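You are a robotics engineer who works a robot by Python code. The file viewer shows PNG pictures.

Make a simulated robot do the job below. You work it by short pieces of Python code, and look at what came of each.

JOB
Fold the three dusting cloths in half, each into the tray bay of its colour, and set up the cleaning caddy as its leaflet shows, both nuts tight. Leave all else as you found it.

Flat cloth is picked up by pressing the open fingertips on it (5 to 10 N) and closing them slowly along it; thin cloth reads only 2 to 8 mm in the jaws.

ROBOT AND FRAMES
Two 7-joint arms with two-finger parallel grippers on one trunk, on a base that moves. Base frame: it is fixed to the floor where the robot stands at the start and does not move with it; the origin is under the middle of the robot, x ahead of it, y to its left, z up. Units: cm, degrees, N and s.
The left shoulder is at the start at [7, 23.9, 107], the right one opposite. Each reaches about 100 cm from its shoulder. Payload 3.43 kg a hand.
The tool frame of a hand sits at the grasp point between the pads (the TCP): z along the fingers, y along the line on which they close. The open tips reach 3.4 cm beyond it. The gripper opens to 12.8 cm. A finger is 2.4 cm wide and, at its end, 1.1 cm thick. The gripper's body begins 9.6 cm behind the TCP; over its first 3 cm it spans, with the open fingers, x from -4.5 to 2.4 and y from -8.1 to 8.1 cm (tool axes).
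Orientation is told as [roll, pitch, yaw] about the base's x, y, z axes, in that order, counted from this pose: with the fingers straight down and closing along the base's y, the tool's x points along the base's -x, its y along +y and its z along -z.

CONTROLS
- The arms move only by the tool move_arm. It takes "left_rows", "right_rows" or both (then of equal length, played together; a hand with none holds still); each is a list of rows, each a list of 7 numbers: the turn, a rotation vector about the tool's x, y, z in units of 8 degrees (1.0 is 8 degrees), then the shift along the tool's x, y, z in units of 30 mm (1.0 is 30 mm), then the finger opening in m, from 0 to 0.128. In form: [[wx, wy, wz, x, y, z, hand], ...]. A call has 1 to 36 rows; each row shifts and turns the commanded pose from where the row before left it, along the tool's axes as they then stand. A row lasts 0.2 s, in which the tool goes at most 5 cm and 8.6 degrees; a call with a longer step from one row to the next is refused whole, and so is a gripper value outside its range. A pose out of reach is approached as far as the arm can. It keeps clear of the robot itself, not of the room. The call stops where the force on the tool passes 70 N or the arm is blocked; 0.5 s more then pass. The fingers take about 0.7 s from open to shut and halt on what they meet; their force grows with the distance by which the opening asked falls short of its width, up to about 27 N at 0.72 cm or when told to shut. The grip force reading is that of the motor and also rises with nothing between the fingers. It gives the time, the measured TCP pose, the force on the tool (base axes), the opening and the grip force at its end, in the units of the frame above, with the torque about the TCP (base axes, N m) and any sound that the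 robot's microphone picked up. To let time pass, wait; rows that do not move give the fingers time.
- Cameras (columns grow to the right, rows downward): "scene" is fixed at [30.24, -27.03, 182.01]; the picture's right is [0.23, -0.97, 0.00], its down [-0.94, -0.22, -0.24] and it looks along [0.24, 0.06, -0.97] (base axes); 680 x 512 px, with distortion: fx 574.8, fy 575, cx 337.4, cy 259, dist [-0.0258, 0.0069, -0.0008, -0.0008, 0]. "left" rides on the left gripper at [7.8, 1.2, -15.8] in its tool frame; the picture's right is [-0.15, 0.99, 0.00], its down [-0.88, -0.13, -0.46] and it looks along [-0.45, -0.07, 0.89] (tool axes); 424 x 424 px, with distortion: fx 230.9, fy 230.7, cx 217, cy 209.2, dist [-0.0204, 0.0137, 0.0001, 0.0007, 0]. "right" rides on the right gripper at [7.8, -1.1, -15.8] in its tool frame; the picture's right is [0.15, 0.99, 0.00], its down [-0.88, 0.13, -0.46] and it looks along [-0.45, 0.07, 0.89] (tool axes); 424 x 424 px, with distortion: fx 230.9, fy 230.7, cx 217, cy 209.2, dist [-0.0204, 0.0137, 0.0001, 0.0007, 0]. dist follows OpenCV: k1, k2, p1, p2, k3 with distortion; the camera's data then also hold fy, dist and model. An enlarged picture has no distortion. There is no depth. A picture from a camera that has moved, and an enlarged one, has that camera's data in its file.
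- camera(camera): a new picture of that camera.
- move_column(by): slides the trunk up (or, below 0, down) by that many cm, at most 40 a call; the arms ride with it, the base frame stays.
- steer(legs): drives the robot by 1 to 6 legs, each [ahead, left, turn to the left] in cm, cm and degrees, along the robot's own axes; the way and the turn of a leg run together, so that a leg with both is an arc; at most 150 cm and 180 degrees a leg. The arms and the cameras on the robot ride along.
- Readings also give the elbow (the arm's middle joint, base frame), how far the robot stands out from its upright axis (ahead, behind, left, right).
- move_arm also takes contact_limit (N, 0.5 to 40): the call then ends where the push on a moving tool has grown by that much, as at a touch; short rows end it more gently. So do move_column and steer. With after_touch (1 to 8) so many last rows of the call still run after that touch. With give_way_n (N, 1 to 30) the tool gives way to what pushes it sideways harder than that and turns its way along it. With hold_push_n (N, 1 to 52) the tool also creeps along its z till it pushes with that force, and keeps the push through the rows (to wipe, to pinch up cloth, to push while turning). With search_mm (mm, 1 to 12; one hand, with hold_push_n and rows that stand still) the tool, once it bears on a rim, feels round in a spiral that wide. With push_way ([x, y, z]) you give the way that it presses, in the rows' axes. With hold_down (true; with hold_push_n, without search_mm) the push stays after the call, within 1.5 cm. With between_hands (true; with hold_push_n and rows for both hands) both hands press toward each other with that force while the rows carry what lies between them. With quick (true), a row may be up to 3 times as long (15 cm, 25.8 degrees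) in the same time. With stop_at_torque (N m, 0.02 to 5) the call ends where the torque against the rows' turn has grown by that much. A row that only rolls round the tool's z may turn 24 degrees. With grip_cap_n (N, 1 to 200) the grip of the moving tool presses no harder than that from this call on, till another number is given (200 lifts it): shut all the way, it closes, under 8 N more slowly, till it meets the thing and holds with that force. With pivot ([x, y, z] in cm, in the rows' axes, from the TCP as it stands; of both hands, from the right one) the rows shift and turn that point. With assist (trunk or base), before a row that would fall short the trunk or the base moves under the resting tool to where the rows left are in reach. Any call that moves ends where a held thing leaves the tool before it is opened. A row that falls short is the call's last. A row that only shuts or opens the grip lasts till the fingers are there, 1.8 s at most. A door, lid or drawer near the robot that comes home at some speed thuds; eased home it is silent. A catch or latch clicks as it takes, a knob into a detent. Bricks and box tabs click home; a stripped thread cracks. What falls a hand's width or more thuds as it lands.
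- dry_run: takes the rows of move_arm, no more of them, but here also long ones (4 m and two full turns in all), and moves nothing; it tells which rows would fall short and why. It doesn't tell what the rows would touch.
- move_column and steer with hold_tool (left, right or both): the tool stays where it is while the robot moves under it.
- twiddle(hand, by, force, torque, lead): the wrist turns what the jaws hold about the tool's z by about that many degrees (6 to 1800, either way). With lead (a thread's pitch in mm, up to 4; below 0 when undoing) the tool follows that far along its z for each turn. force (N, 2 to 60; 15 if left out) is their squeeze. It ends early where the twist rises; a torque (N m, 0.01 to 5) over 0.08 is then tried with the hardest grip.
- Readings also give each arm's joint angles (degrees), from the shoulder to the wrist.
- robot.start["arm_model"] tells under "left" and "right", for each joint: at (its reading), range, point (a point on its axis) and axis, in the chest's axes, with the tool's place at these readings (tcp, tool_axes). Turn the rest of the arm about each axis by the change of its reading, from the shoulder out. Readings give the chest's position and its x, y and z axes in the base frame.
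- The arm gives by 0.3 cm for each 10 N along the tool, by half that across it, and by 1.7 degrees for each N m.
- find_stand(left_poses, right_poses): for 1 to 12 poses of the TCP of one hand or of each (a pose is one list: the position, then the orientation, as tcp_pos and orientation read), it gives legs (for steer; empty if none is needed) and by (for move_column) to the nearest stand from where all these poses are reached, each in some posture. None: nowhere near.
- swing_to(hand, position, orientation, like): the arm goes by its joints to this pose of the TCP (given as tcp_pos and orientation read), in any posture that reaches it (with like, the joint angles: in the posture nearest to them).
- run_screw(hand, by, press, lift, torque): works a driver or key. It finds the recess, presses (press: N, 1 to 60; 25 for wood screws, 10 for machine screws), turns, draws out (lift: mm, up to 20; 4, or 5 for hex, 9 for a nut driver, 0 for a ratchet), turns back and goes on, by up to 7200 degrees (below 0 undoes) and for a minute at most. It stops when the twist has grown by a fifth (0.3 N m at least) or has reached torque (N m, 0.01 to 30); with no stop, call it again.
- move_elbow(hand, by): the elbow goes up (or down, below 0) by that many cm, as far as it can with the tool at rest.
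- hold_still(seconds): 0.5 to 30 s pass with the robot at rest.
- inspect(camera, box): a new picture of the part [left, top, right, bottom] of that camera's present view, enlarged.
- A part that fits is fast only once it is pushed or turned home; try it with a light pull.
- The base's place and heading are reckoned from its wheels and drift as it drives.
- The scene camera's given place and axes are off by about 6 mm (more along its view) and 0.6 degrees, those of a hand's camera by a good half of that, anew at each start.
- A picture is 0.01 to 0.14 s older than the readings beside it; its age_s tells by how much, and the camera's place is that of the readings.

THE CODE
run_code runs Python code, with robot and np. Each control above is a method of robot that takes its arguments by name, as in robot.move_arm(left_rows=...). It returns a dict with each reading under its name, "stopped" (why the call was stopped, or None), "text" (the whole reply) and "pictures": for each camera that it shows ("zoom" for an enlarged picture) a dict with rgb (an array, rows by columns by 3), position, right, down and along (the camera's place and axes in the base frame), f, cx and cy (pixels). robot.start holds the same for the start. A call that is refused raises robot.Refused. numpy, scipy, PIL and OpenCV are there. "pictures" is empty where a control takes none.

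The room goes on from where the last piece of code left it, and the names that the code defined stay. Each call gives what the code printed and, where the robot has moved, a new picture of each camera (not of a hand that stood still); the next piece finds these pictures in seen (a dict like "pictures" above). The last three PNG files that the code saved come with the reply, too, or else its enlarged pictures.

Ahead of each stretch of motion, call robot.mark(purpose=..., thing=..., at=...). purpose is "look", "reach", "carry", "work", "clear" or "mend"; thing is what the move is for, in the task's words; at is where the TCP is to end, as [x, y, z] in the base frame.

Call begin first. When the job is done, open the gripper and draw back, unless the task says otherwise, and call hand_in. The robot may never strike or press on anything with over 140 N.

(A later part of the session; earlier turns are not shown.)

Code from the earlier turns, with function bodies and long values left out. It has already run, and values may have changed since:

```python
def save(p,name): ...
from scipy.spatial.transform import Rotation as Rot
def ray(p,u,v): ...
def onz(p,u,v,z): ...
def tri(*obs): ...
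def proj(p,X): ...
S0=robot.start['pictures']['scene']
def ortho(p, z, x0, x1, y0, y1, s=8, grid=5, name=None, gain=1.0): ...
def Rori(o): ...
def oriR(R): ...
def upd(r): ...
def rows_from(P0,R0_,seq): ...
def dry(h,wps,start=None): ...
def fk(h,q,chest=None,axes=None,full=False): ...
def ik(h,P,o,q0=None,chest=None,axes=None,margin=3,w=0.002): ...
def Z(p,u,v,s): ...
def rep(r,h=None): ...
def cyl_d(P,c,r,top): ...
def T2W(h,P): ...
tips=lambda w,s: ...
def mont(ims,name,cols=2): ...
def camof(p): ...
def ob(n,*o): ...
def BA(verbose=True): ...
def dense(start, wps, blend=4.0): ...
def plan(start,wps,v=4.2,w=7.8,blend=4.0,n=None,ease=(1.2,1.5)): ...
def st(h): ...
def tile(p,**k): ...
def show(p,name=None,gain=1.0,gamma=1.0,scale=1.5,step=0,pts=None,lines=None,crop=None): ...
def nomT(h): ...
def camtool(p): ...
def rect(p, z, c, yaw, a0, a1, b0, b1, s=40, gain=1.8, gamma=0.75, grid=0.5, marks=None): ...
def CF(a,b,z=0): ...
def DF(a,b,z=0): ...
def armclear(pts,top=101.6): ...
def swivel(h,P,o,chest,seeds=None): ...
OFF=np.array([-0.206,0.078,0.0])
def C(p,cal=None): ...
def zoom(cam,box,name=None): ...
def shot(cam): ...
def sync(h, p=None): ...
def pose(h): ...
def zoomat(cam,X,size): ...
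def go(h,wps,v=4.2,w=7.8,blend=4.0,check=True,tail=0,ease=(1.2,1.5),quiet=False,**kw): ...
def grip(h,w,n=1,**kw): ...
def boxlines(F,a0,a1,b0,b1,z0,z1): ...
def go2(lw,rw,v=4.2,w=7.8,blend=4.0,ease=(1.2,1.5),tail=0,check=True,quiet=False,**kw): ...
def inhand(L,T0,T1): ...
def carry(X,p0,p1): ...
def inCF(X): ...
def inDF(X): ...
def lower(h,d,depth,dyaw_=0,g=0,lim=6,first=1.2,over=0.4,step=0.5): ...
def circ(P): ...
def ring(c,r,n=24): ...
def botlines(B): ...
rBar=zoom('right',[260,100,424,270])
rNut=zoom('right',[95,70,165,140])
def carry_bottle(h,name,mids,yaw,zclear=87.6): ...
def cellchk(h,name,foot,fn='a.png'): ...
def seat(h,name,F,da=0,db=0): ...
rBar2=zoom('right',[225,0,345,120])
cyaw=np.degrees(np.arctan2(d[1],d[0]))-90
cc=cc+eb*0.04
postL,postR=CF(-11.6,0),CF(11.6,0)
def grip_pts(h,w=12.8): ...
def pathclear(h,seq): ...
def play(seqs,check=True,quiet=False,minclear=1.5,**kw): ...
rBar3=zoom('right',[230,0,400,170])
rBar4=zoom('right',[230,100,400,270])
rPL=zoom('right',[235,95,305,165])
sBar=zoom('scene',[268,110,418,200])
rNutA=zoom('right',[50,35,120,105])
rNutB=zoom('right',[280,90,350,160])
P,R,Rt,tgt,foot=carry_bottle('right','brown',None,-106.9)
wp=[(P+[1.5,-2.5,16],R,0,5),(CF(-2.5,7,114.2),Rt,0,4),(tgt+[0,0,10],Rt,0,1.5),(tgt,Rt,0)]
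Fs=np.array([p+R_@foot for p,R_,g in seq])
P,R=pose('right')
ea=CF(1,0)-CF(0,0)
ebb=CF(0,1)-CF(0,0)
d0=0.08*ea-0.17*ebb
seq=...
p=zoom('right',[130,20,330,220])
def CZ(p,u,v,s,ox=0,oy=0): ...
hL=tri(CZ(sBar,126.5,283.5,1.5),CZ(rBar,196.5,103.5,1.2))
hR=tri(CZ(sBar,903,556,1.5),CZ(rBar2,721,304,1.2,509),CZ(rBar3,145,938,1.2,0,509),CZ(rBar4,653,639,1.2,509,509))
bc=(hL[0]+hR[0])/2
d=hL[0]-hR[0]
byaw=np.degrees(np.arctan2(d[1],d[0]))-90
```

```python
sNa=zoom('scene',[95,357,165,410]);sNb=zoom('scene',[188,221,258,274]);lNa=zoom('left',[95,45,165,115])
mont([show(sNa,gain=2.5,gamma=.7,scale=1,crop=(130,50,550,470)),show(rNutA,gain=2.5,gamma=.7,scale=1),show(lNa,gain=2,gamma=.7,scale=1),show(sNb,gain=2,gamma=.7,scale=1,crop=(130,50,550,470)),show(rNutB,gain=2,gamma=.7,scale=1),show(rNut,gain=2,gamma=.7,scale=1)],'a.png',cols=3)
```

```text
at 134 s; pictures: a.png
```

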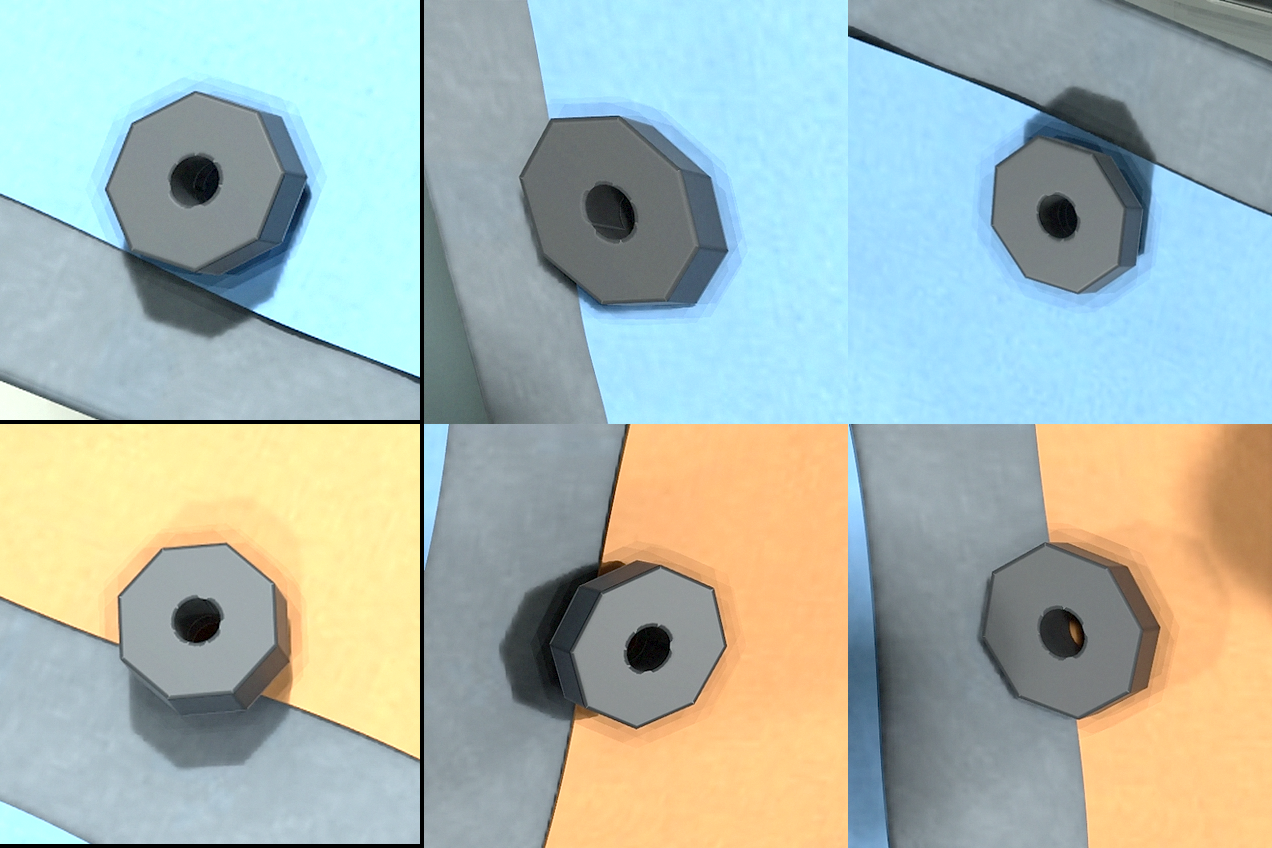

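```python
nA=tri((C(sNa),195+130,181+50),(C(rNutA),610-424,212),(C(lNa),1058-848,216));nB=tri((C(sNb),197+130,620-424+50),(C(rNutB),648-424,648-424),(C(rNut),1062-848,632-424))
print(nA,nB)
def octa(p,vs,z):
    V=np.array([onz(C(p),u,v,z)[:2] for u,v in vs]);c=V.mean(0);an=np.arctan2(*(V-c).T[::-1])
    th=np.degrees(np.angle(np.exp(8j*an).mean())/8);return c,np.linalg.norm(V-c,axis=1).mean(),(th+22.5)%45
print(octa(sNa,[(u+130,v+50) for u,v in[(196,92),(260,111),(286,174),(260,243),(195,272),(131,252),(106,189),(132,122)]],81.8))
print(octa(sNb,[(u+130,v-424+50) for u,v in[(163,548),(228,544),(274,584),(276,646),(233,694),(168,698),(120,658),(118,597)]],81.8))
print(octa(rNutB,[(u-424,v-424) for u,v in[(660,566),(713,588),(726,646),(694,703),(637,728),(582,706),(568,648),(602,590)]],81.8))
# height from a vertical edge
for p,a_,b_ in[(rNutA,(698-424,245),(728-424,251)),(sNa,(286+130,174+50),(306+130,178+50))]:
    T_=onz(C(p),*a_,81.8);o,d=ray(C(p),*b_);t=((T_[:2]-o[:2])@d[:2])/(d[:2]@d[:2]);print('bottom z',(o+t*d)[2])
for dx,dz in((9,112),(9,107),(8,109)):
    c=np.array([-13.4+dx,0,dz]);print(dx,dz)
    for n,P_,y in [('bar',[75,-15.2,83.7],-97.5),('barplace',CF(-3.1,0,102),-107),('nutB',[53,-.7,83.7],-100),('postR',CF(11.6,0,102.6),-100)]: print(' ',n,[(a,b,c_,float(d)) for a,b,c_,d in swivel('right',np.array(P_,float),[0,0,y],c)][1::2])
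    print('  postL',[(a,b,c_,float(d)) for a,b,c_,d in swivel('left',CF(-11.6,0,102.6),[0,0,20],c)][1::2])
```

```text
(array([26.35,  8.48, 81.85]), [0.12, 0.08, 0.2]) (array([52.94, -0.66, 81.86]), [0.01, 0.03, 0.02])
(array([26.23,  8.44]), np.float64(1.605390908925848), np.float64(40.210465521595445))
(array([52.94, -0.65]), np.float64(1.584581575725809), np.float64(17.654696998386758))
(array([52.94, -0.7 ]), np.float64(1.5978368344532465), np.float64(17.47440510113104))
bottom z 80.57486205739313
bottom z 80.70106405649084
9 112
  bar [(97, -124, 115, 8.5), (87, -95, 110, 4.9), (78, -65, 104, 1.6)]
  barplace [(143, -125, 140, 20.2), (119, -95, 128, 16.4), (94, -65, 116, 10.1)]
  nutB [(109, -125, 124, 13.0), (88, -95, 110, 4.8), (66, -65, 96, -3.0)]
  postR []
  postL [(150, -124, 147, 20.1), (119, -94, 132, 20.1), (88, -65, 112, 17.8)]
9 107
  bar [(101, -125, 113, 5.4), (91, -95, 108, 1.8), (81, -65, 102, -1.0)]
  barplace [(151, -124, 137, 17.7), (126, -95, 126, 14.4), (102, -65, 115, 8.3)]
  nutB [(115, -124, 123, 10.4), (93, -95, 109, 2.2), (72, -65, 95, -3.1)]
  postR []
  postL [(155, -124, 144, 20.1), (126, -94, 132, 20.1), (97, -65, 113, 18.3)]
8 109
  bar [(98, -125, 113, 6.5), (90, -95, 108, 3.2), (81, -65, 104, 0.7)]
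  barplace [(147, -124, 138, 19.7), (123, -95, 127, 15.6), (98, -65, 115, 9.3)]
  nutB [(112, -124, 123, 11.6), (91, -95, 110, 3.3), (70, -65, 96, -3.0)]
  postR []
  postL [(152, -124, 145, 20.1), (122, -94, 132, 20.1), (93, -65, 112, 18.0)]
at 134 s; pictures: none, as the robot has not moved
```

```python
c=np.array([-13.4+7.5,9,112])
for n,P_,y in [('bar',[75,-15.2,83.7],-97.5),('bar up',[74,-15.2,90],-97.5),('barplace',CF(-3.1,0,102),-107),('nutB',[53,-.7,83.7],-100),('postR',CF(11.6,0,102.6),-100)]: print(' ',n,[(a,b,c_,float(d)) for a,b,c_,d in swivel('right',np.array(P_,float),[0,0,y],c)][1::2])
for n,P_,y in [('nutA',[26.3,8.5,83.7],40),('postL',CF(-11.6,0,102.6),40),('postL',CF(-11.6,0,107),40)]: print(' ',n,[(a,b,c_,float(d)) for a,b,c_,d in swivel('left',np.array(P_,float),[0,0,y],c)][1::2])
print(ik('right',np.array([75,-15.2,83.7]),[0,0,-97.5],q0=[95,15,-105,30,-80,85,-50],chest=c))
```

```text
bar [(95, -125, 114, 11.1), (87, -95, 110, 7.9), (79, -65, 105, 6.2)]
  bar up [(102, -124, 119, 12.8), (92, -95, 113, 9.1), (82, -65, 108, 6.4)]
  barplace [(142, -125, 132, 20.7), (118, -94, 123, 16.8), (93, -64, 115, 11.3)]
  nutB [(108, -125, 123, 14.4), (88, -95, 110, 5.3), (67, -65, 97, -0.5)]
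  postR [(150, -124, 118, 19.5), (123, -95, 116, 19.0), (95, -65, 114, 18.5)]
  nutA [(119, -124, 131, 14.3), (85, -95, 108, 14.3), (65, -77, 94, 14.3)]
  postL [(149, -124, 145, 20.1), (118, -95, 131, 20.1), (89, -67, 112, 17.8)]
  postL [(153, -124, 147, 24.5), (124, -94, 135, 24.5), (95, -65, 117, 21.8)]
(array([  90.28,   16.89, -103.69,   38.68,  -79.05,   81.73,  -61.52]), np.float64(0.00023730771165515586), array([ 42.67, -24.16, 111.53]))
at 134 s; pictures: none, as the robot has not moved
```

```python
P,R=pose('right')
robot.mark(purpose='clear',thing='brown bottle',at=list(P+[0,0,8]))
grip('right',4.4,quiet=True)
def BF(a,b,z=0):
    eb=np.array([np.cos(np.radians(byaw)),np.sin(np.radians(byaw))]);ea=np.array([eb[1],-eb[0]]);return np.r_[bc[:2]+a*ea+b*eb,z]
robot.mark(purpose='reach',thing='handle bar',at=list(BF(-3.1,0,83.7)))
P,R=pose('right');yB=[0,0,-90+byaw]
r=go('right',[(P+[0,0,7],R,4.4,3),([42,-24.5,104.5],yB,4,6),([62,-24.5,96],yB,3.5)],v=4.2,ease=(1.2,1.5))
sM=zoom('scene',[200,320,380,455]);rect(sM,86.4,cc,cyaw,-13,13,-7.5,7.5,s=40,grid=1).save('b.png')
sPL=zoomat('scene',CF(-11.6,0,100),70);sPR=zoomat('scene',CF(11.6,0,100),70)
r=rep(robot.steer(legs=[[7.5,9,0]],hold_tool='left'));sync('left');sync('right')
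rB5=zoom('right',[130,0,370,240])
rect(rB5,bc[2],bc,byaw,-14,14,-8,5,s=36,grid=1).save('a.png')
```

```text
right path clearance {'postL': 12.7, 'postR': 3.2}
right rows 12 t=137.5 stop=None pos [ 62.13 -24.58  95.77] ori [ -0.01  -0.24 -97.6 ] err [ 0.13 -0.08 -0.23]
   F [0.1, -0.2, 0.1] T [0.01, 0.02, 0.01] w 3.55 gf 0.0 elbow [31.89, -40.79, 119.11] q [101.6, 27.5, -100.8, 63.1, -78.7, 89.9, -47.9] clr 12.3
stopped=None t=140.7
 left pos [32.77, 22.18, 101.81] ori [-0.3, 0.4, 19.9] F [0.2, 0.4, -0.3] T [0.01, 0.01, 0.03] w 5.51 gf 0.1
   q [100.8, 35.6, -75.1, 135.6, -68.7, 97.8, -57.4] elbow [36.64, 55.3, 119.69]
 right pos [69.66, -15.45, 95.89] ori [0.1, -0.2, -97.5] F [0.7, -0.6, 0.6] T [-0.02, 0.04, 0.0] w 3.55 gf 0.1
   q [101.6, 27.5, -100.8, 63.1, -78.7, 89.9, -47.8] elbow [39.54, -31.82, 118.99]
 trunk travel left (down, up): [-59.9, 34.1]
 robot x, y, heading: [-6.22, 8.82, 0.1]
 chest position: [-5.78, 9.03, 111.73]
at 141 s; pictures: scene, right, b.png, a.png
```

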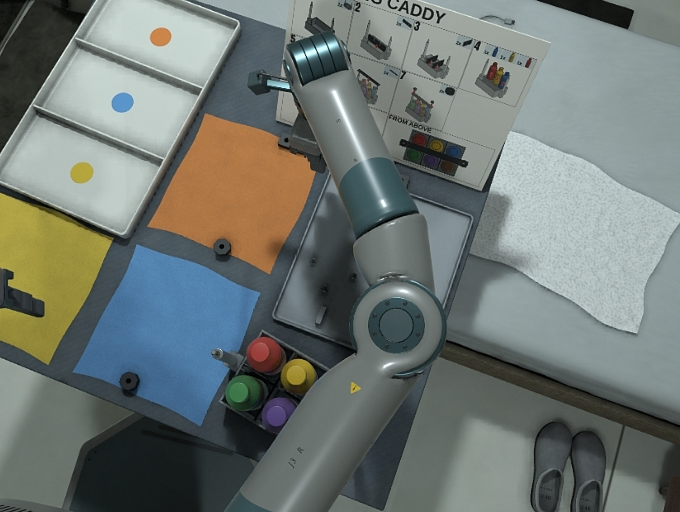

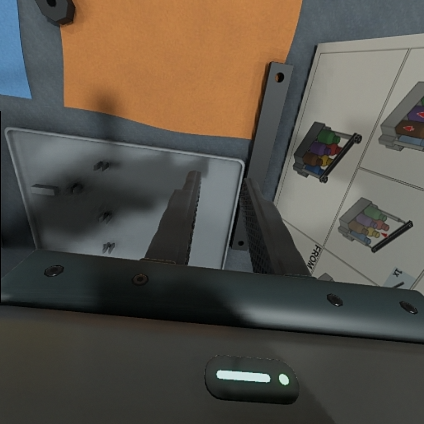

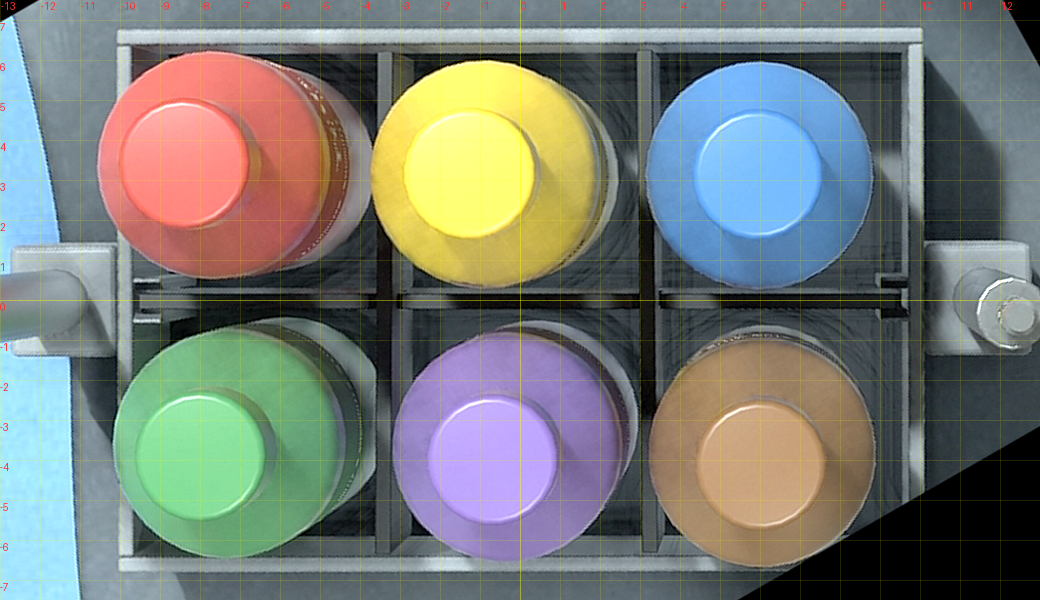

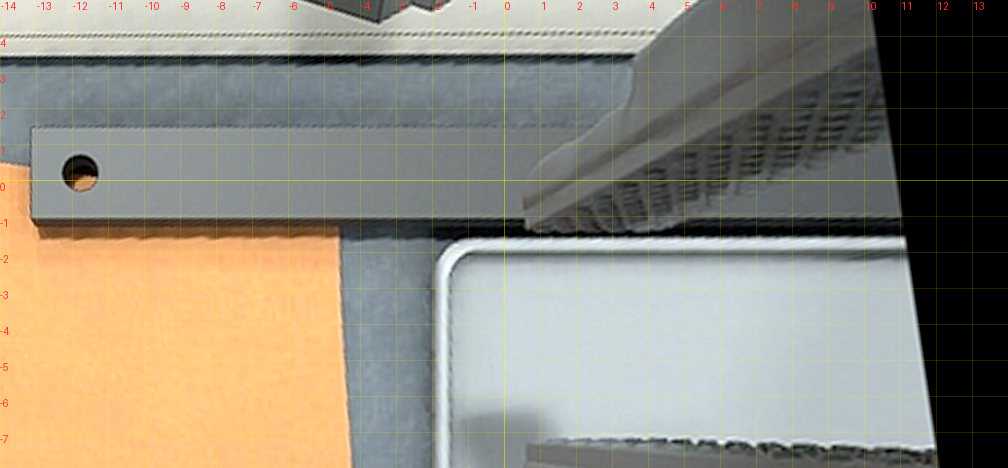

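```python
OFF=OFF+(BF(-.17,.2)-BF(0,0));print(OFF);sync('left');sync('right')
nutA=np.array([26.25,8.45,81.85]);nutB=np.array([52.94,-.66,81.85])
def inBF(X):
    X=np.atleast_2d(X);o=BF(0,0);return np.squeeze(np.c_[(X-o)@(BF(1,0)-o),(X-o)@(BF(0,1)-o),X[:,2]])
yA=[0,0,40.2]
r=go2([(nutA+[0,0,9],yA,4.8,3),(nutA+[0,0,4.5],yA,4.6)],[(BF(-3.2,-.3,89),yB,3.4,2),(BF(-3.2,-.05,85.6),yB,3.4)],v=3.2,ease=(1.2,2.5))
rB6=zoom('right',[150,60,310,220]);lN6=zoom('left',[160,130,260,230])
barL=boxlines(BF,-13,13,-1.275,1.275,80.1,81.1)+[ring(BF(s*11.6,0,81.1),.5) for s in(-1,1)]
P,R=pose('right');fl=[[P+R@[x,s*1.7,3.4]+[0,0,80.3-(P[2]-3.4)] for x in(-1.2,1.2)] for s in(-1,1)]
show(rB6,'a.png',gain=2,gamma=.7,scale=2,lines=barL+fl)
def octl(c,th): return [c+[1.6*np.cos(np.radians(th+22.5+45*k)),1.6*np.sin(np.radians(th+22.5+45*k)),0] for k in range(9)]
show(lN6,'b.png',gain=1.6,gamma=.7,scale=2,lines=[octl(nutA,40.2),ring(nutA,.43)])
```

```text
[0.01 0.22 0.  ]
left rows 9 t=143.0 stop=None pos [26.3   8.41 86.37] ori [ 0.01 -0.14 40.27] err [ 0.05 -0.04  0.02]
   F [0.4, -0.7, 0.4] T [0.02, -0.01, -0.02] w 4.71 gf 0.0 elbow [43.43, 37.79, 111.28] q [89.4, 10.4, -93.0, 137.7, -92.9, 88.6, -12.4] clr 15.8
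right rows 9 t=143.0 stop=None pos [ 75.08 -15.18  85.5 ] ori [  0.08   0.08 -97.47] err [-0.08 -0.03 -0.1 ]
   F [0.2, 0.1, 0.3] T [0.05, 0.0, 0.05] w 3.38 gf 0.1 elbow [42.36, -25.45, 112.38] q [91.9, 18.5, -101.2, 42.8, -81.0, 83.8, -58.8] clr 8.7
at 143 s; pictures: scene, right, left, a.png, b.png
```

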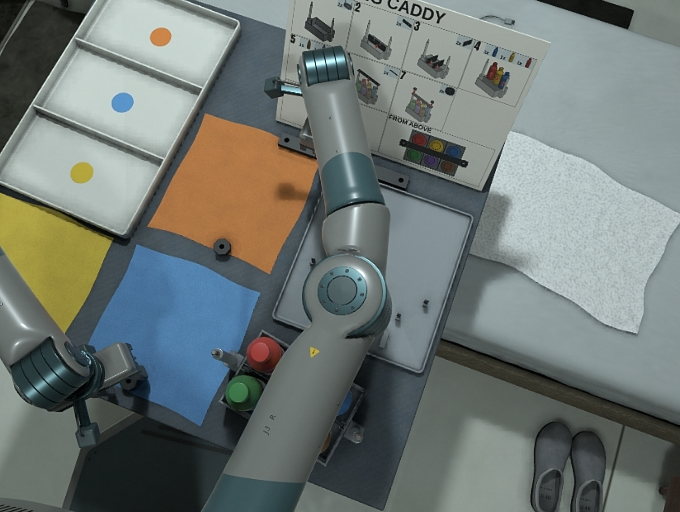

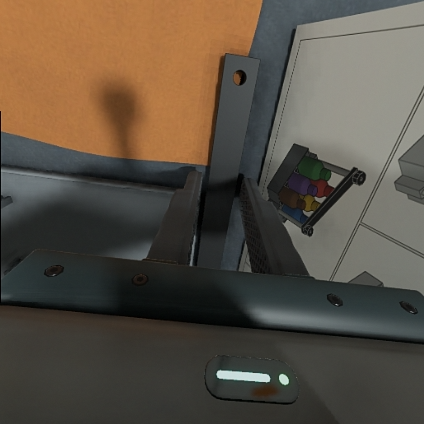

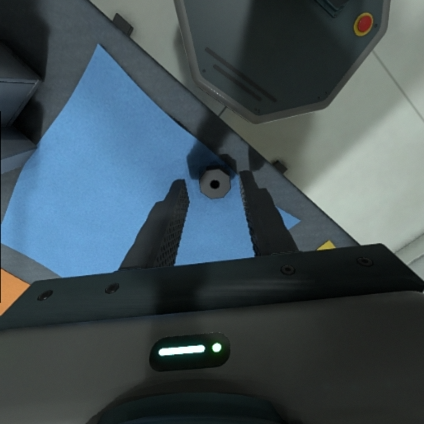

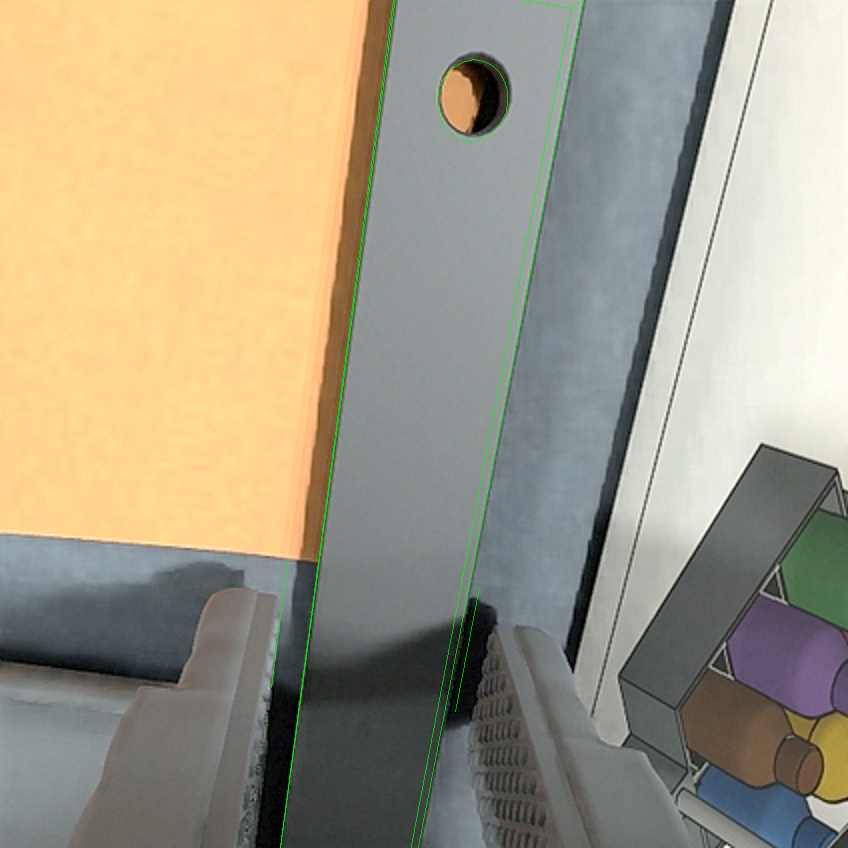

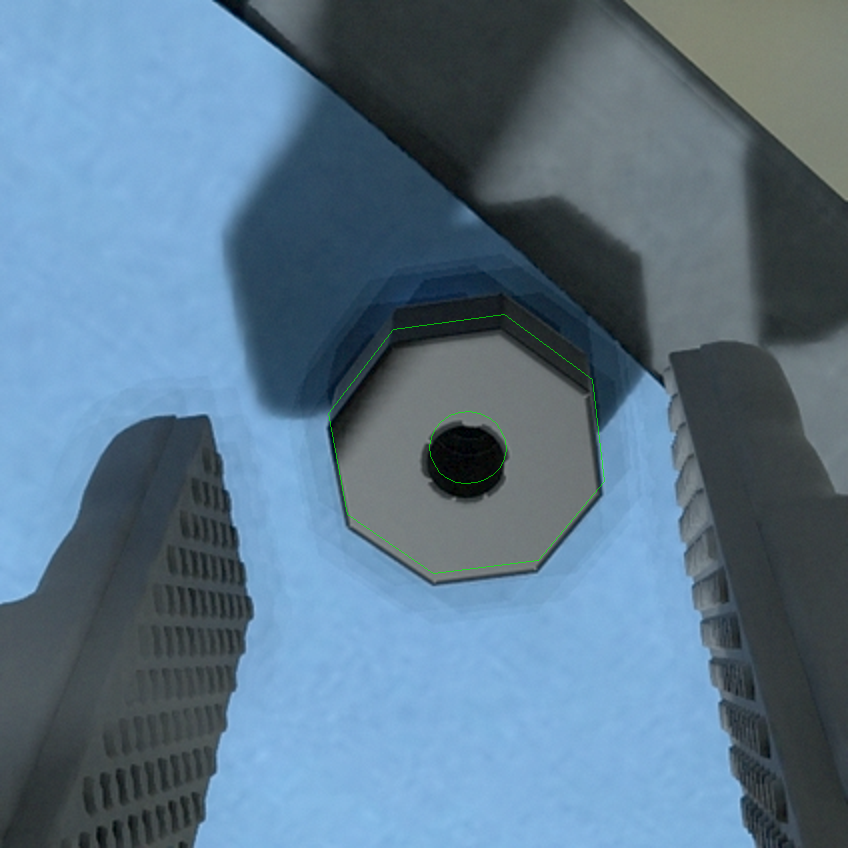

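```python
nA2=onz(C(lN6),*Z(0,465,461,2)[1:],81.85);print(nA2-nutA)
r=go2([(np.r_[nA2[:2],84.0],yA,4.2)],[(BF(-3.15,-.05,83.65),yB,3.35)],v=0.6,ease=(.5,1.5),contact_limit=5)
if r['stopped'] is None:
    robot.mark(purpose='reach',thing='handle bar and first nut',at=list(BF(-3.15,-.05,83.65)))
    r=play({'left':[(*pose('left'),0)],'right':[(*pose('right'),0)]},check=False)
    gB=zoom('right',[160,20,320,180]);lN7=zoom('left',[160,140,260,240]);Tg=pose('right');TgL=pose('left')
    show(gB,'a.png',gain=2,gamma=.7,scale=2,lines=barL);show(lN7,'b.png',gain=1.6,gamma=.7,scale=2,lines=[ring(T2W('left',[0,0,TgL[0][2]-81.85]),.43)])
```

```text
[0.15 0.06 0.  ]
left rows 5 t=145.1 stop=None pos [26.33  8.5  83.89] ori [ 0.21  0.01 40.29] err [-0.07 -0.02 -0.11]
   F [-0.4, 0.2, 0.8] T [0.0, 0.04, 0.02] w 4.24 gf 0.1 elbow [43.32, 37.74, 109.07] q [86.9, 10.5, -95.5, 137.0, -96.6, 88.3, -13.1] clr 14.7
right rows 5 t=145.1 stop=None pos [ 75.1  -15.11  83.81] ori [  0.01   0.09 -97.51] err [-0.05  0.09  0.16]
   F [0.0, -0.1, 0.4] T [0.01, -0.01, 0.03] w 3.38 gf 0.0 elbow [42.75, -24.98, 111.62] q [90.5, 18.0, -101.3, 41.7, -81.4, 82.6, -59.3] clr 8.3
left rows 1 t=146.2 stop=None pos [26.35  8.41 83.93] ori [ 0.23  0.11 40.27] err [ 0.02 -0.08  0.04]
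   F [0.0, -0.4, 0.2] T [0.01, -0.02, -0.02] w 2.89 gf 27.0 elbow [43.43, 37.69, 109.24] q [86.9, 10.6, -95.4, 137.1, -96.4, 88.2, -13.1] clr 14.8
right rows 1 t=146.2 stop=None pos [ 75.04 -15.03  83.74] ori [ -0.07   0.11 -97.45] err [-0.06  0.08 -0.08]
   F [1.1, 0.4, 0.7] T [-0.03, -0.04, -0.02] w 2.5 gf 27.2 elbow [42.75, -24.98, 111.62] q [90.5, 18.0, -101.3, 41.9, -81.4, 82.6, -59.2] clr 8.3
at 146 s; pictures: scene, right, left, a.png, b.png
```

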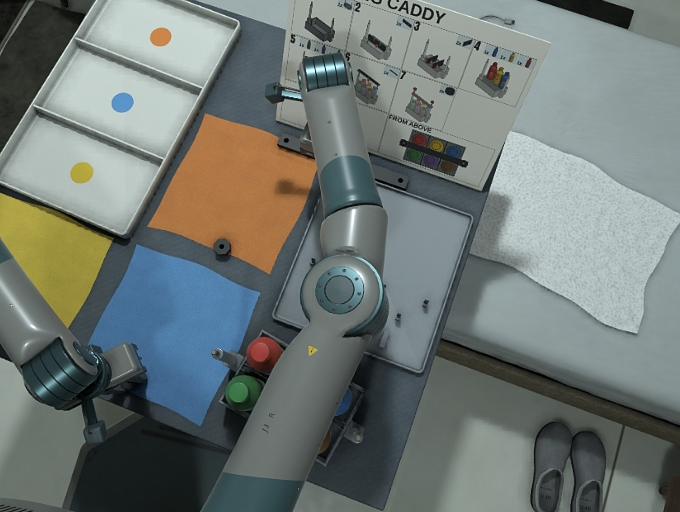

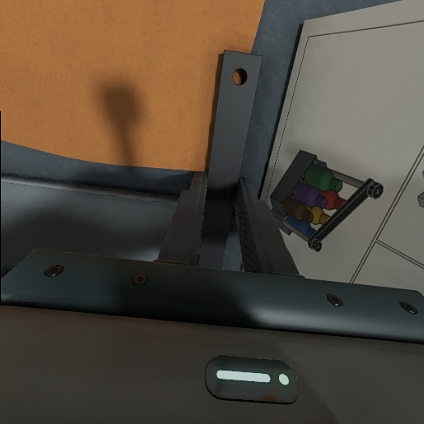

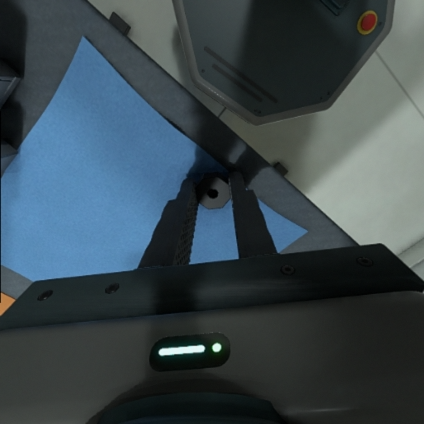

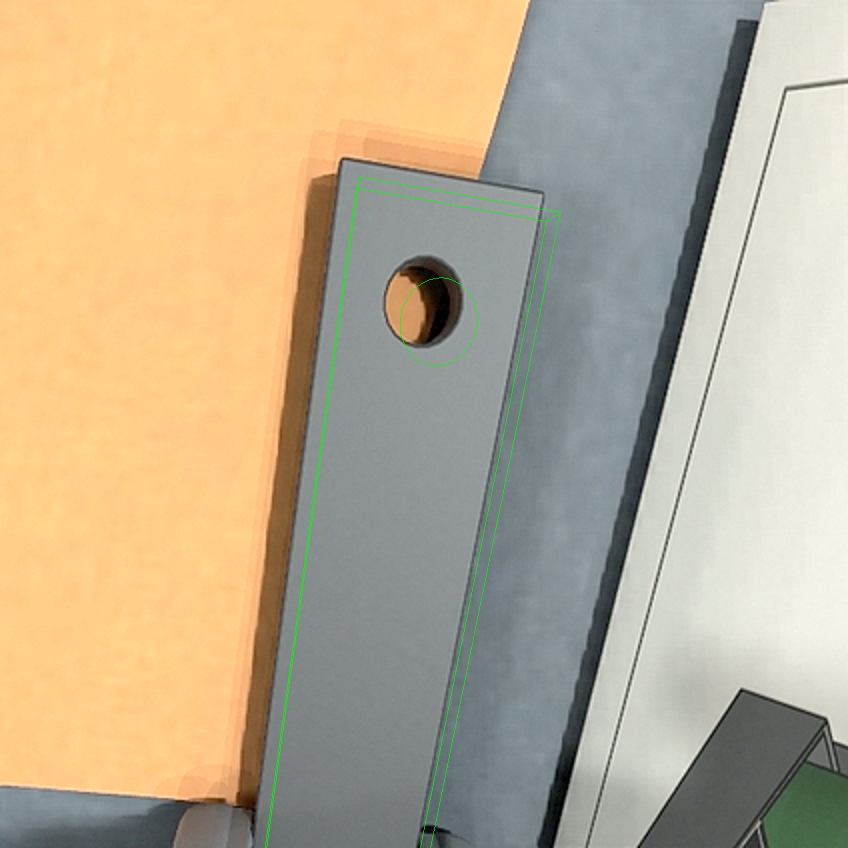

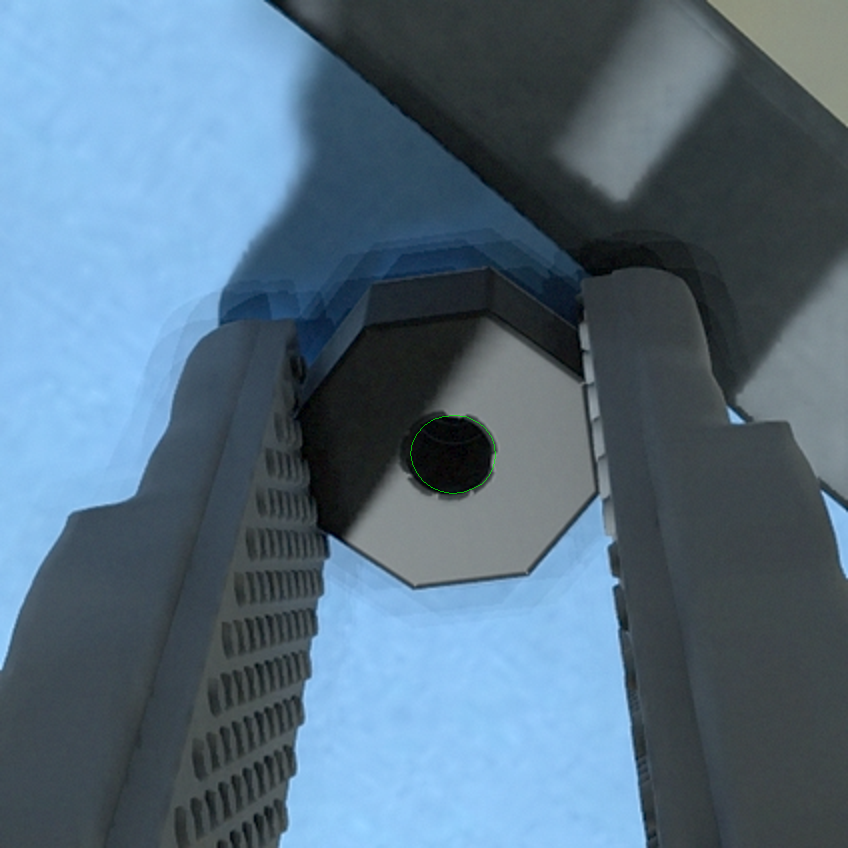

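```python
hole_g=onz(C(gB),*Z(0,423.5,301.5,2)[1:],81.2);print(inBF(hole_g))
e1=onz(C(gB),*Z(0,341,158,2)[1:],81.2);e2=onz(C(gB),*Z(0,258,835,2)[1:],81.16);e3=onz(C(gB),*Z(0,545,193,2)[1:],81.2);e4=onz(C(gB),*Z(0,423,826,2)[1:],81.16)
print(inBF([e1,e2,e3,e4]))
dirg=(e2-e1)+(e4-e3);dirg[2]=0;dirg/=np.linalg.norm(dirg);dirg[2]=-0.006;print('bar yaw',np.degrees(np.arctan2(dirg[1],dirg[0]))+90,'tool',oriR(camtool(gB)[1]))
holes_g=np.array([hole_g,hole_g+23.2*dirg])
pL=tri((C(sPL),340,256),(C(rPL),*Z(0,534,533,2)[1:]))
mont([show(sPL,gain=1.3,scale=1,pts=[CF(-11.6,0,101.55)]),show(sPR,gain=1.3,scale=1,pts=[CF(11.6,0,101.55)])],'b.png')
Pc,Rc=camtool(gB);Pc=Pc-OFF
hl=(holes_g-Pc)@Rc
by_=np.degrees(np.arctan2(dirg[1],dirg[0]))+90
Rt=Rot.from_euler('z',cyaw-by_,degrees=True).as_matrix()@Rc
tgt=CF(0,0,103.5)-Rt@hl.mean(0);print(tgt)
robot.mark(purpose='carry',thing='handle bar',at=list(tgt-[0,0,3.8]))
P,R=pose('right');Pl,Rl=pose('left')
r=go2([(Pl+[0,0,8],Rl,0,4),([27.5,11,104],[0,0,40],0)],[(P+[-.3,0,5],R,0,3),([46,-16.5,108],Rt,0,7),(tgt+[0,0,2],Rt,0,1.2),(tgt,Rt,0)],v=3.4,ease=(2,2.5))
hB=zoom('right',[160,20,320,180]);hB2=zoom('right',[110,30,350,270])
show(hB,'a.png',gain=2,gamma=.7,scale=2,pts=np.vstack([carry(holes_g,gB,hB),CF(-11.6,0,101.55)]))
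```

```text
[-11.8   -0.24  81.2 ]
[[-13.15  -1.53  81.2 ]
 [ -4.33  -1.43  81.16]
 [-13.16   1.03  81.2 ]
 [ -4.85   1.09  81.16]]
bar yaw -7.0140118733717 tool [ -0.04   0.12 -97.41]
[ 31.02 -17.02 106.16]
left rows 19 t=151.4 stop=None pos [ 27.49  11.08 103.98] ori [-0.02 -0.18 39.93] err [-0.01  0.08 -0.02]
   F [0.6, -0.2, 0.0] T [-0.04, 0.0, 0.0] w 2.89 gf 27.0 elbow [40.9, 42.01, 123.8] q [106.0, 16.6, -74.6, 133.2, -65.4, 93.7, -20.7] clr 28.8
right rows 19 t=151.4 stop=None pos [ 30.96 -16.97 106.16] ori [  -0.29   -0.16 -107.54] err [-0.06  0.06  0.  ]
   F [0.1, -0.4, -1.1] T [0.02, 0.01, 0.01] w 2.5 gf 27.6 elbow [22.57, -49.05, 126.32] q [124.2, 57.1, -93.7, 137.3, -58.8, 93.6, 8.3] clr 17.9
at 151 s; pictures: scene, right, left, b.png, a.png
```

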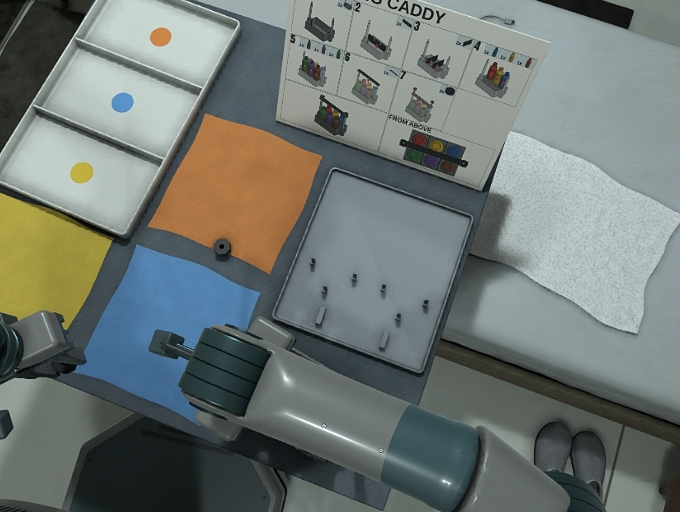

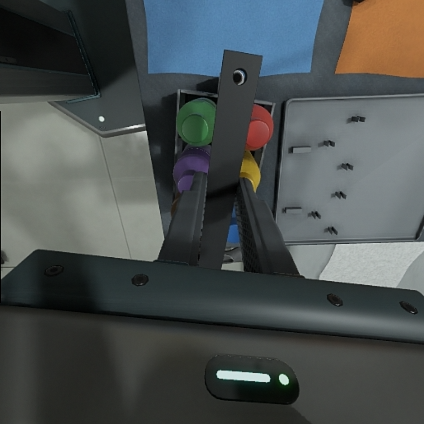

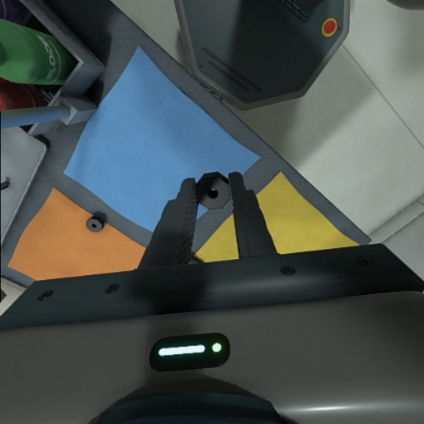

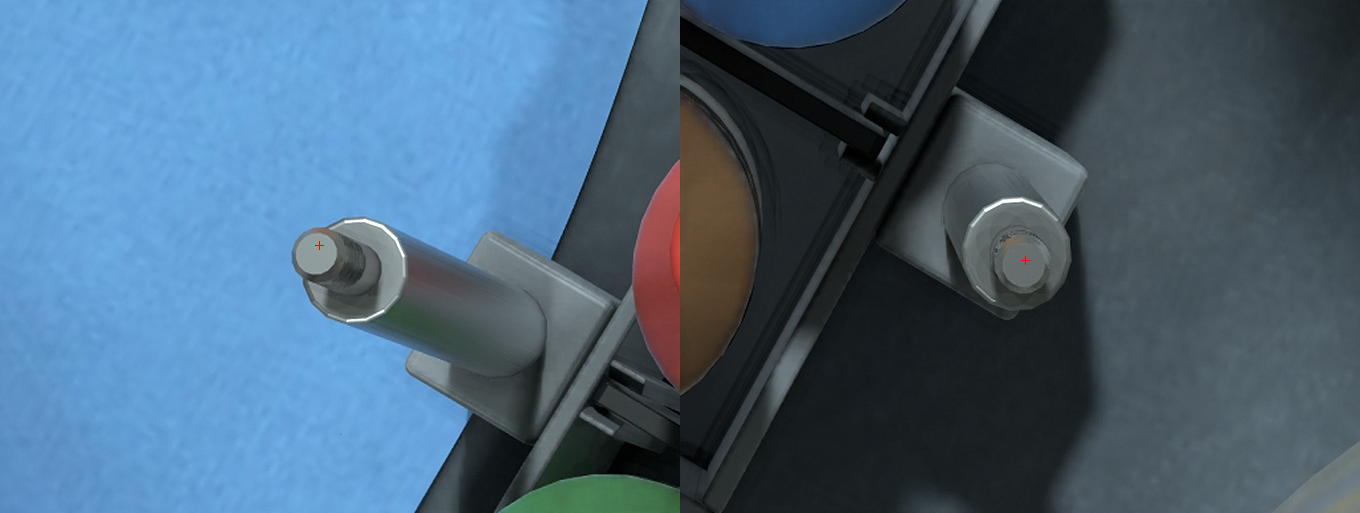

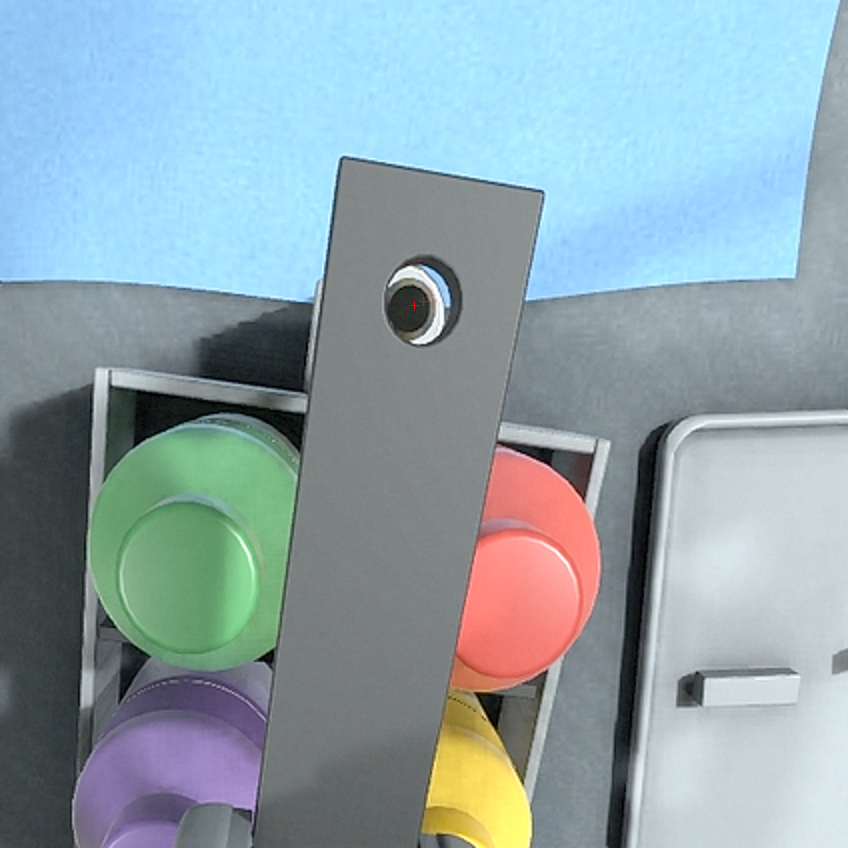

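```python
studL=onz(C(sPL),316,254,101.55);studR=onz(C(sPR),343,266,101.55);print('studs',inCF([studL,studR]),np.linalg.norm(studL-studR))
print('tri L',inCF(tri((C(sPL),316,254),(C(rPL),*Z(0,534,533,2)[1:]),(C(hB),*Z(0,408,308,2)[1:]))[0]))
H=carry(holes_g,gB,hB);print('holes',inCF(H));print('stud seen',inCF(onz(C(hB),*Z(0,408,308,2)[1:],101.55)))
mont([rect(hB2,86.4,cc,cyaw,-13,13,-7.5,7.5,s=40,grid=1,gain=2),rect(hB2,103.55,cc,cyaw,-14,3,-2,2,s=61,grid=.5,gain=2.5)],'a.png',cols=1)
sX=zoomat('scene',CF(11.6,0,102),90);show(sX,'b.png',gain=2,gamma=.7,scale=1.2,pts=H)
```

```text
studs [[-11.57  -0.12 101.55]
 [ 11.62  -0.09 101.55]] 23.188790858606637
tri L [-11.53  -0.11 101.76]
holes [[-11.55  -0.02 103.51]
 [ 11.65  -0.11 103.47]]
stud seen [-11.55  -0.08 101.55]
at 151 s; pictures: a.png, b.png
```

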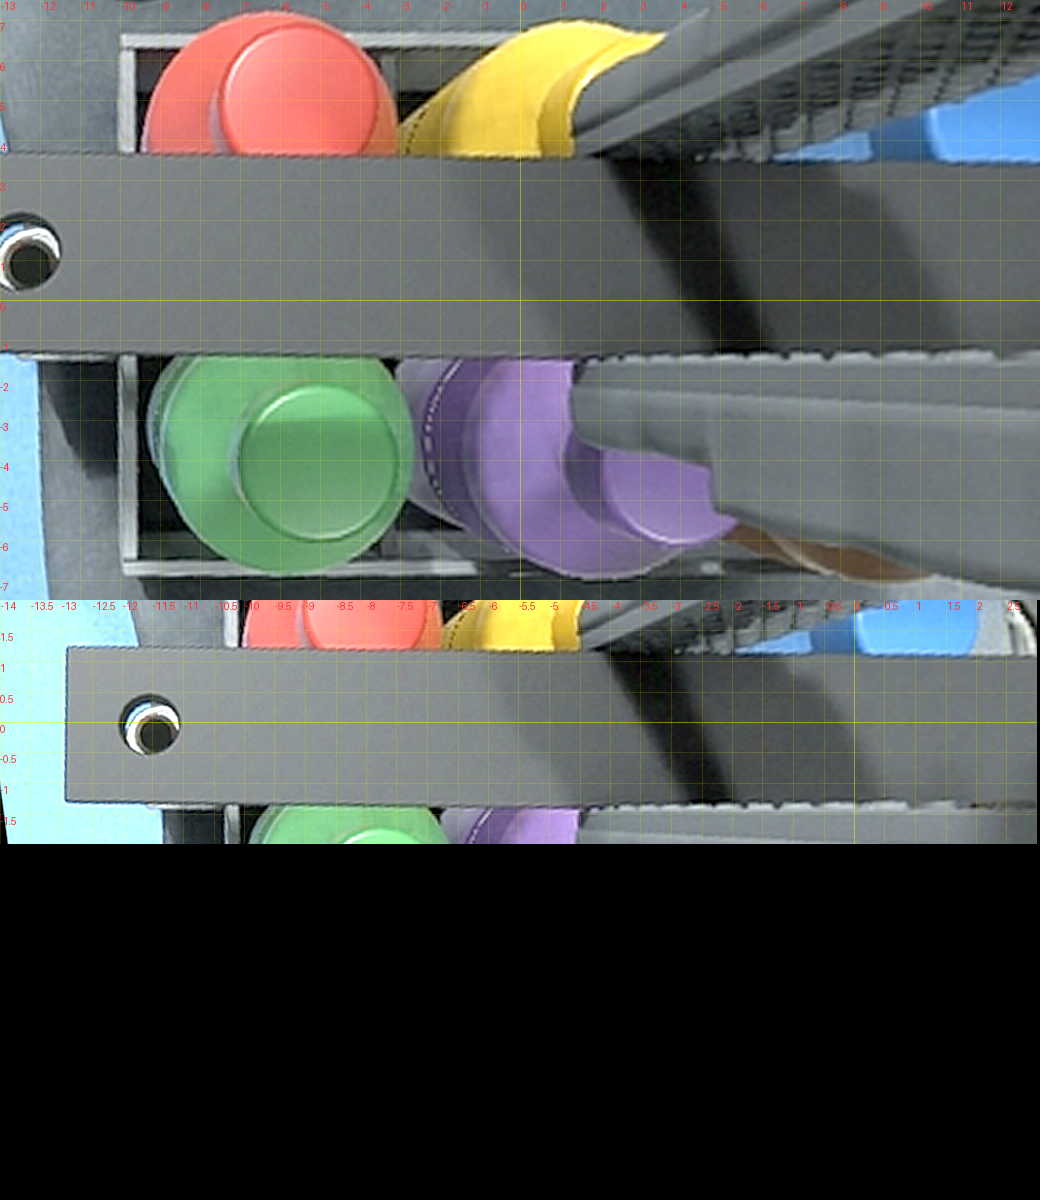

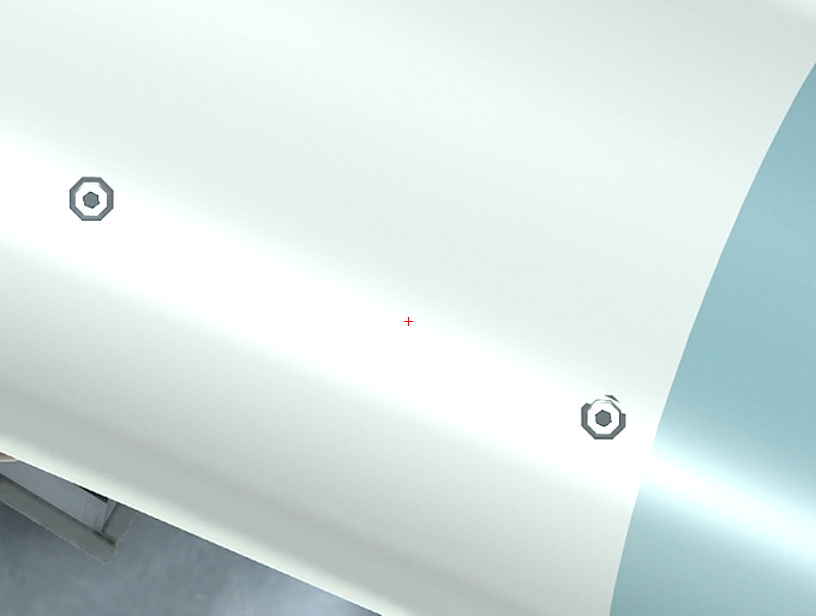

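```python
from scipy.ndimage import map_coordinates,gaussian_filter1d
def edgefit(p,F,z,ar,b0,sign,win=.15,along='a',n=40):
    p=C(p);g=p['rgb'].astype(float).sum(2);ts=np.linspace(*ar,n);bs=np.linspace(b0-win,b0+win,61);out=[]
    for t in ts:
        X=np.array([F(t,b,z) if along=='a' else F(b,t,z) for b in bs]);uv=proj(p,X)
        v=map_coordinates(g,[uv[:,1],uv[:,0]],order=3);d=gaussian_filter1d(v,3,order=1)*sign
        k=np.argmax(d)
        if 2<k<58: out.append((t,bs[k],d[k]))
    o=np.array(out);m=o[:,2]>0.3*np.median(o[:,2])
    for _ in range(4):
        c=np.polyfit(o[m,0],o[m,1],1);e=o[:,1]-np.polyval(c,o[:,0]);m=abs(e)<max(2*e[m].std(),.008)
    return 'mid %.3f slope %.2f deg n %d sd %.3f'%(np.polyval(c,np.mean(ar)),np.degrees(c[0]),m.sum(),e[m].std())
hB3=zoom('right',[190,160,270,275])
print('bar far',edgefit(hB,CF,103.53,(-12.8,-4.8),1.2,1));print('bar near',edgefit(hB,CF,103.53,(-12.8,-4.8),-1.33,-1))
print('bar far2',edgefit(hB2,CF,103.53,(-12.8,2.5),1.16,1))
print('bar end',edgefit(hB,CF,103.53,(-1.2,1.1),-12.92,-1,along='b'))
print('caddy near outer',edgefit(hB2,CF,86.4,(-9.8,5),-6.86,1));print('caddy far outer',edgefit(hB2,CF,86.4,(-9.8,3),6.67,-1))
print('caddy left inner',edgefit(hB,CF,86.4,(-6.3,6.2),-9.6,-1,along='b'));print('caddy left outer',edgefit(hB,CF,86.4,(-6.3,6.2),-9.97,1,along='b'))
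print('scene near outer',edgefit(sM,CF,86.4,(-9.8,5),-6.8,1),'| far',edgefit(sM,CF,86.4,(-9.8,9.8),6.74,-1),'| left',edgefit(sM,CF,86.4,(-6.3,6.2),-10.07,1,along='b'))
print('tray edge scene',edgefit(S0,DF,81.0,(-12,12),-6.3,1,win=.5),'hand',edgefit(hB2,DF,81.0,(-12,10),-6.4,1,win=.5))
```

```text
bar far mid 1.234 slope -0.59 deg n 34 sd 0.004
bar near mid -1.366 slope -0.62 deg n 36 sd 0.003
bar far2 mid 1.192 slope -0.60 deg n 29 sd 0.007
bar end mid -12.941 slope 0.67 deg n 40 sd 0.002
caddy near outer mid -6.870 slope 0.06 deg n 31 sd 0.013
caddy far outer mid 6.699 slope 0.14 deg n 29 sd 0.023
caddy left inner mid -9.589 slope -0.24 deg n 24 sd 0.008
caddy left outer mid -10.040 slope -0.18 deg n 22 sd 0.005
scene near outer mid -6.774 slope 0.11 deg n 33 sd 0.003 | far mid 6.795 slope 0.14 deg n 38 sd 0.005 | left mid -10.069 slope -0.29 deg n 25 sd 0.017
tray edge scene mid -6.619 slope 0.17 deg n 30 sd 0.092 hand mid -6.480 slope 0.39 deg n 40 sd 0.268
at 151 s; pictures: 314_zoom.png
```

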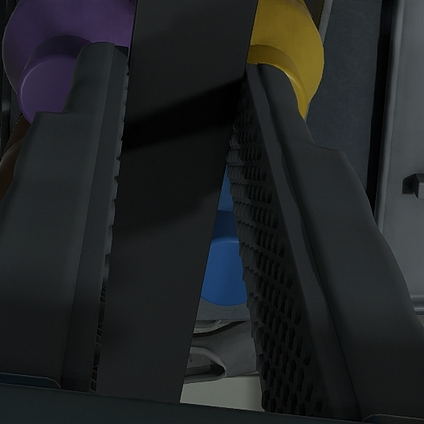

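```python
P,R=pose('right');Rz=Rot.from_euler('z',0.72,degrees=True).as_matrix()
piv=CF(-11.55,-.037,P[2]);P1=piv+Rz@(P-piv)+(CF(0,-.045)-CF(0,0))
robot.mark(purpose='carry',thing='handle bar',at=list(P1-[0,0,3.8]))
seq=[((P+P1)/2-[0,0,.05],Rot.from_euler('z',0.4,degrees=True).as_matrix()@R,0)]+[(P1-[0,0,z],Rz@R,0) for z in(.15,.3,.5,.7,.9,1.1,1.3,1.55,1.85,2.2,2.6,3.0,3.3,3.55,3.75,3.9,4.05,4.2)]
r=play({'right':seq},contact_limit=2.5,minclear=None);print('down',P[2]-pose('right')[0][2])
hB4=zoom('right',[160,20,320,180]);show(hB4,'a.png',gain=2,gamma=.7,scale=2,pts=np.vstack([carry(holes_g,gB,hB4),studL]))
```

```text
right rows 19 t=154.7 stop=stopped in row 14 (right hand): the force on the tool changed by as much as was asked; the commanded pose now lies on the row's line, as far along as the tool got pos [ 31.14 -16.91 103.75] ori [  -0.35   -0.18 -107.04] err [0.12 0.07 1.79]
   F [-0.4, -0.4, -1.2] T [0.01, -0.01, 0.02] w 2.5 gf 27.1 elbow [23.15, -49.22, 124.94] q [121.3, 57.6, -94.3, 139.0, -62.2, 92.1, 8.4] clr 17.3
   {'stopped in row 14 (right hand)': "the force on the tool changed by as much as was asked; the commanded pose now lies on the row's line, as far along as the tool got"}
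down 2.410295551092233
at 155 s; pictures: scene, right, a.png
```

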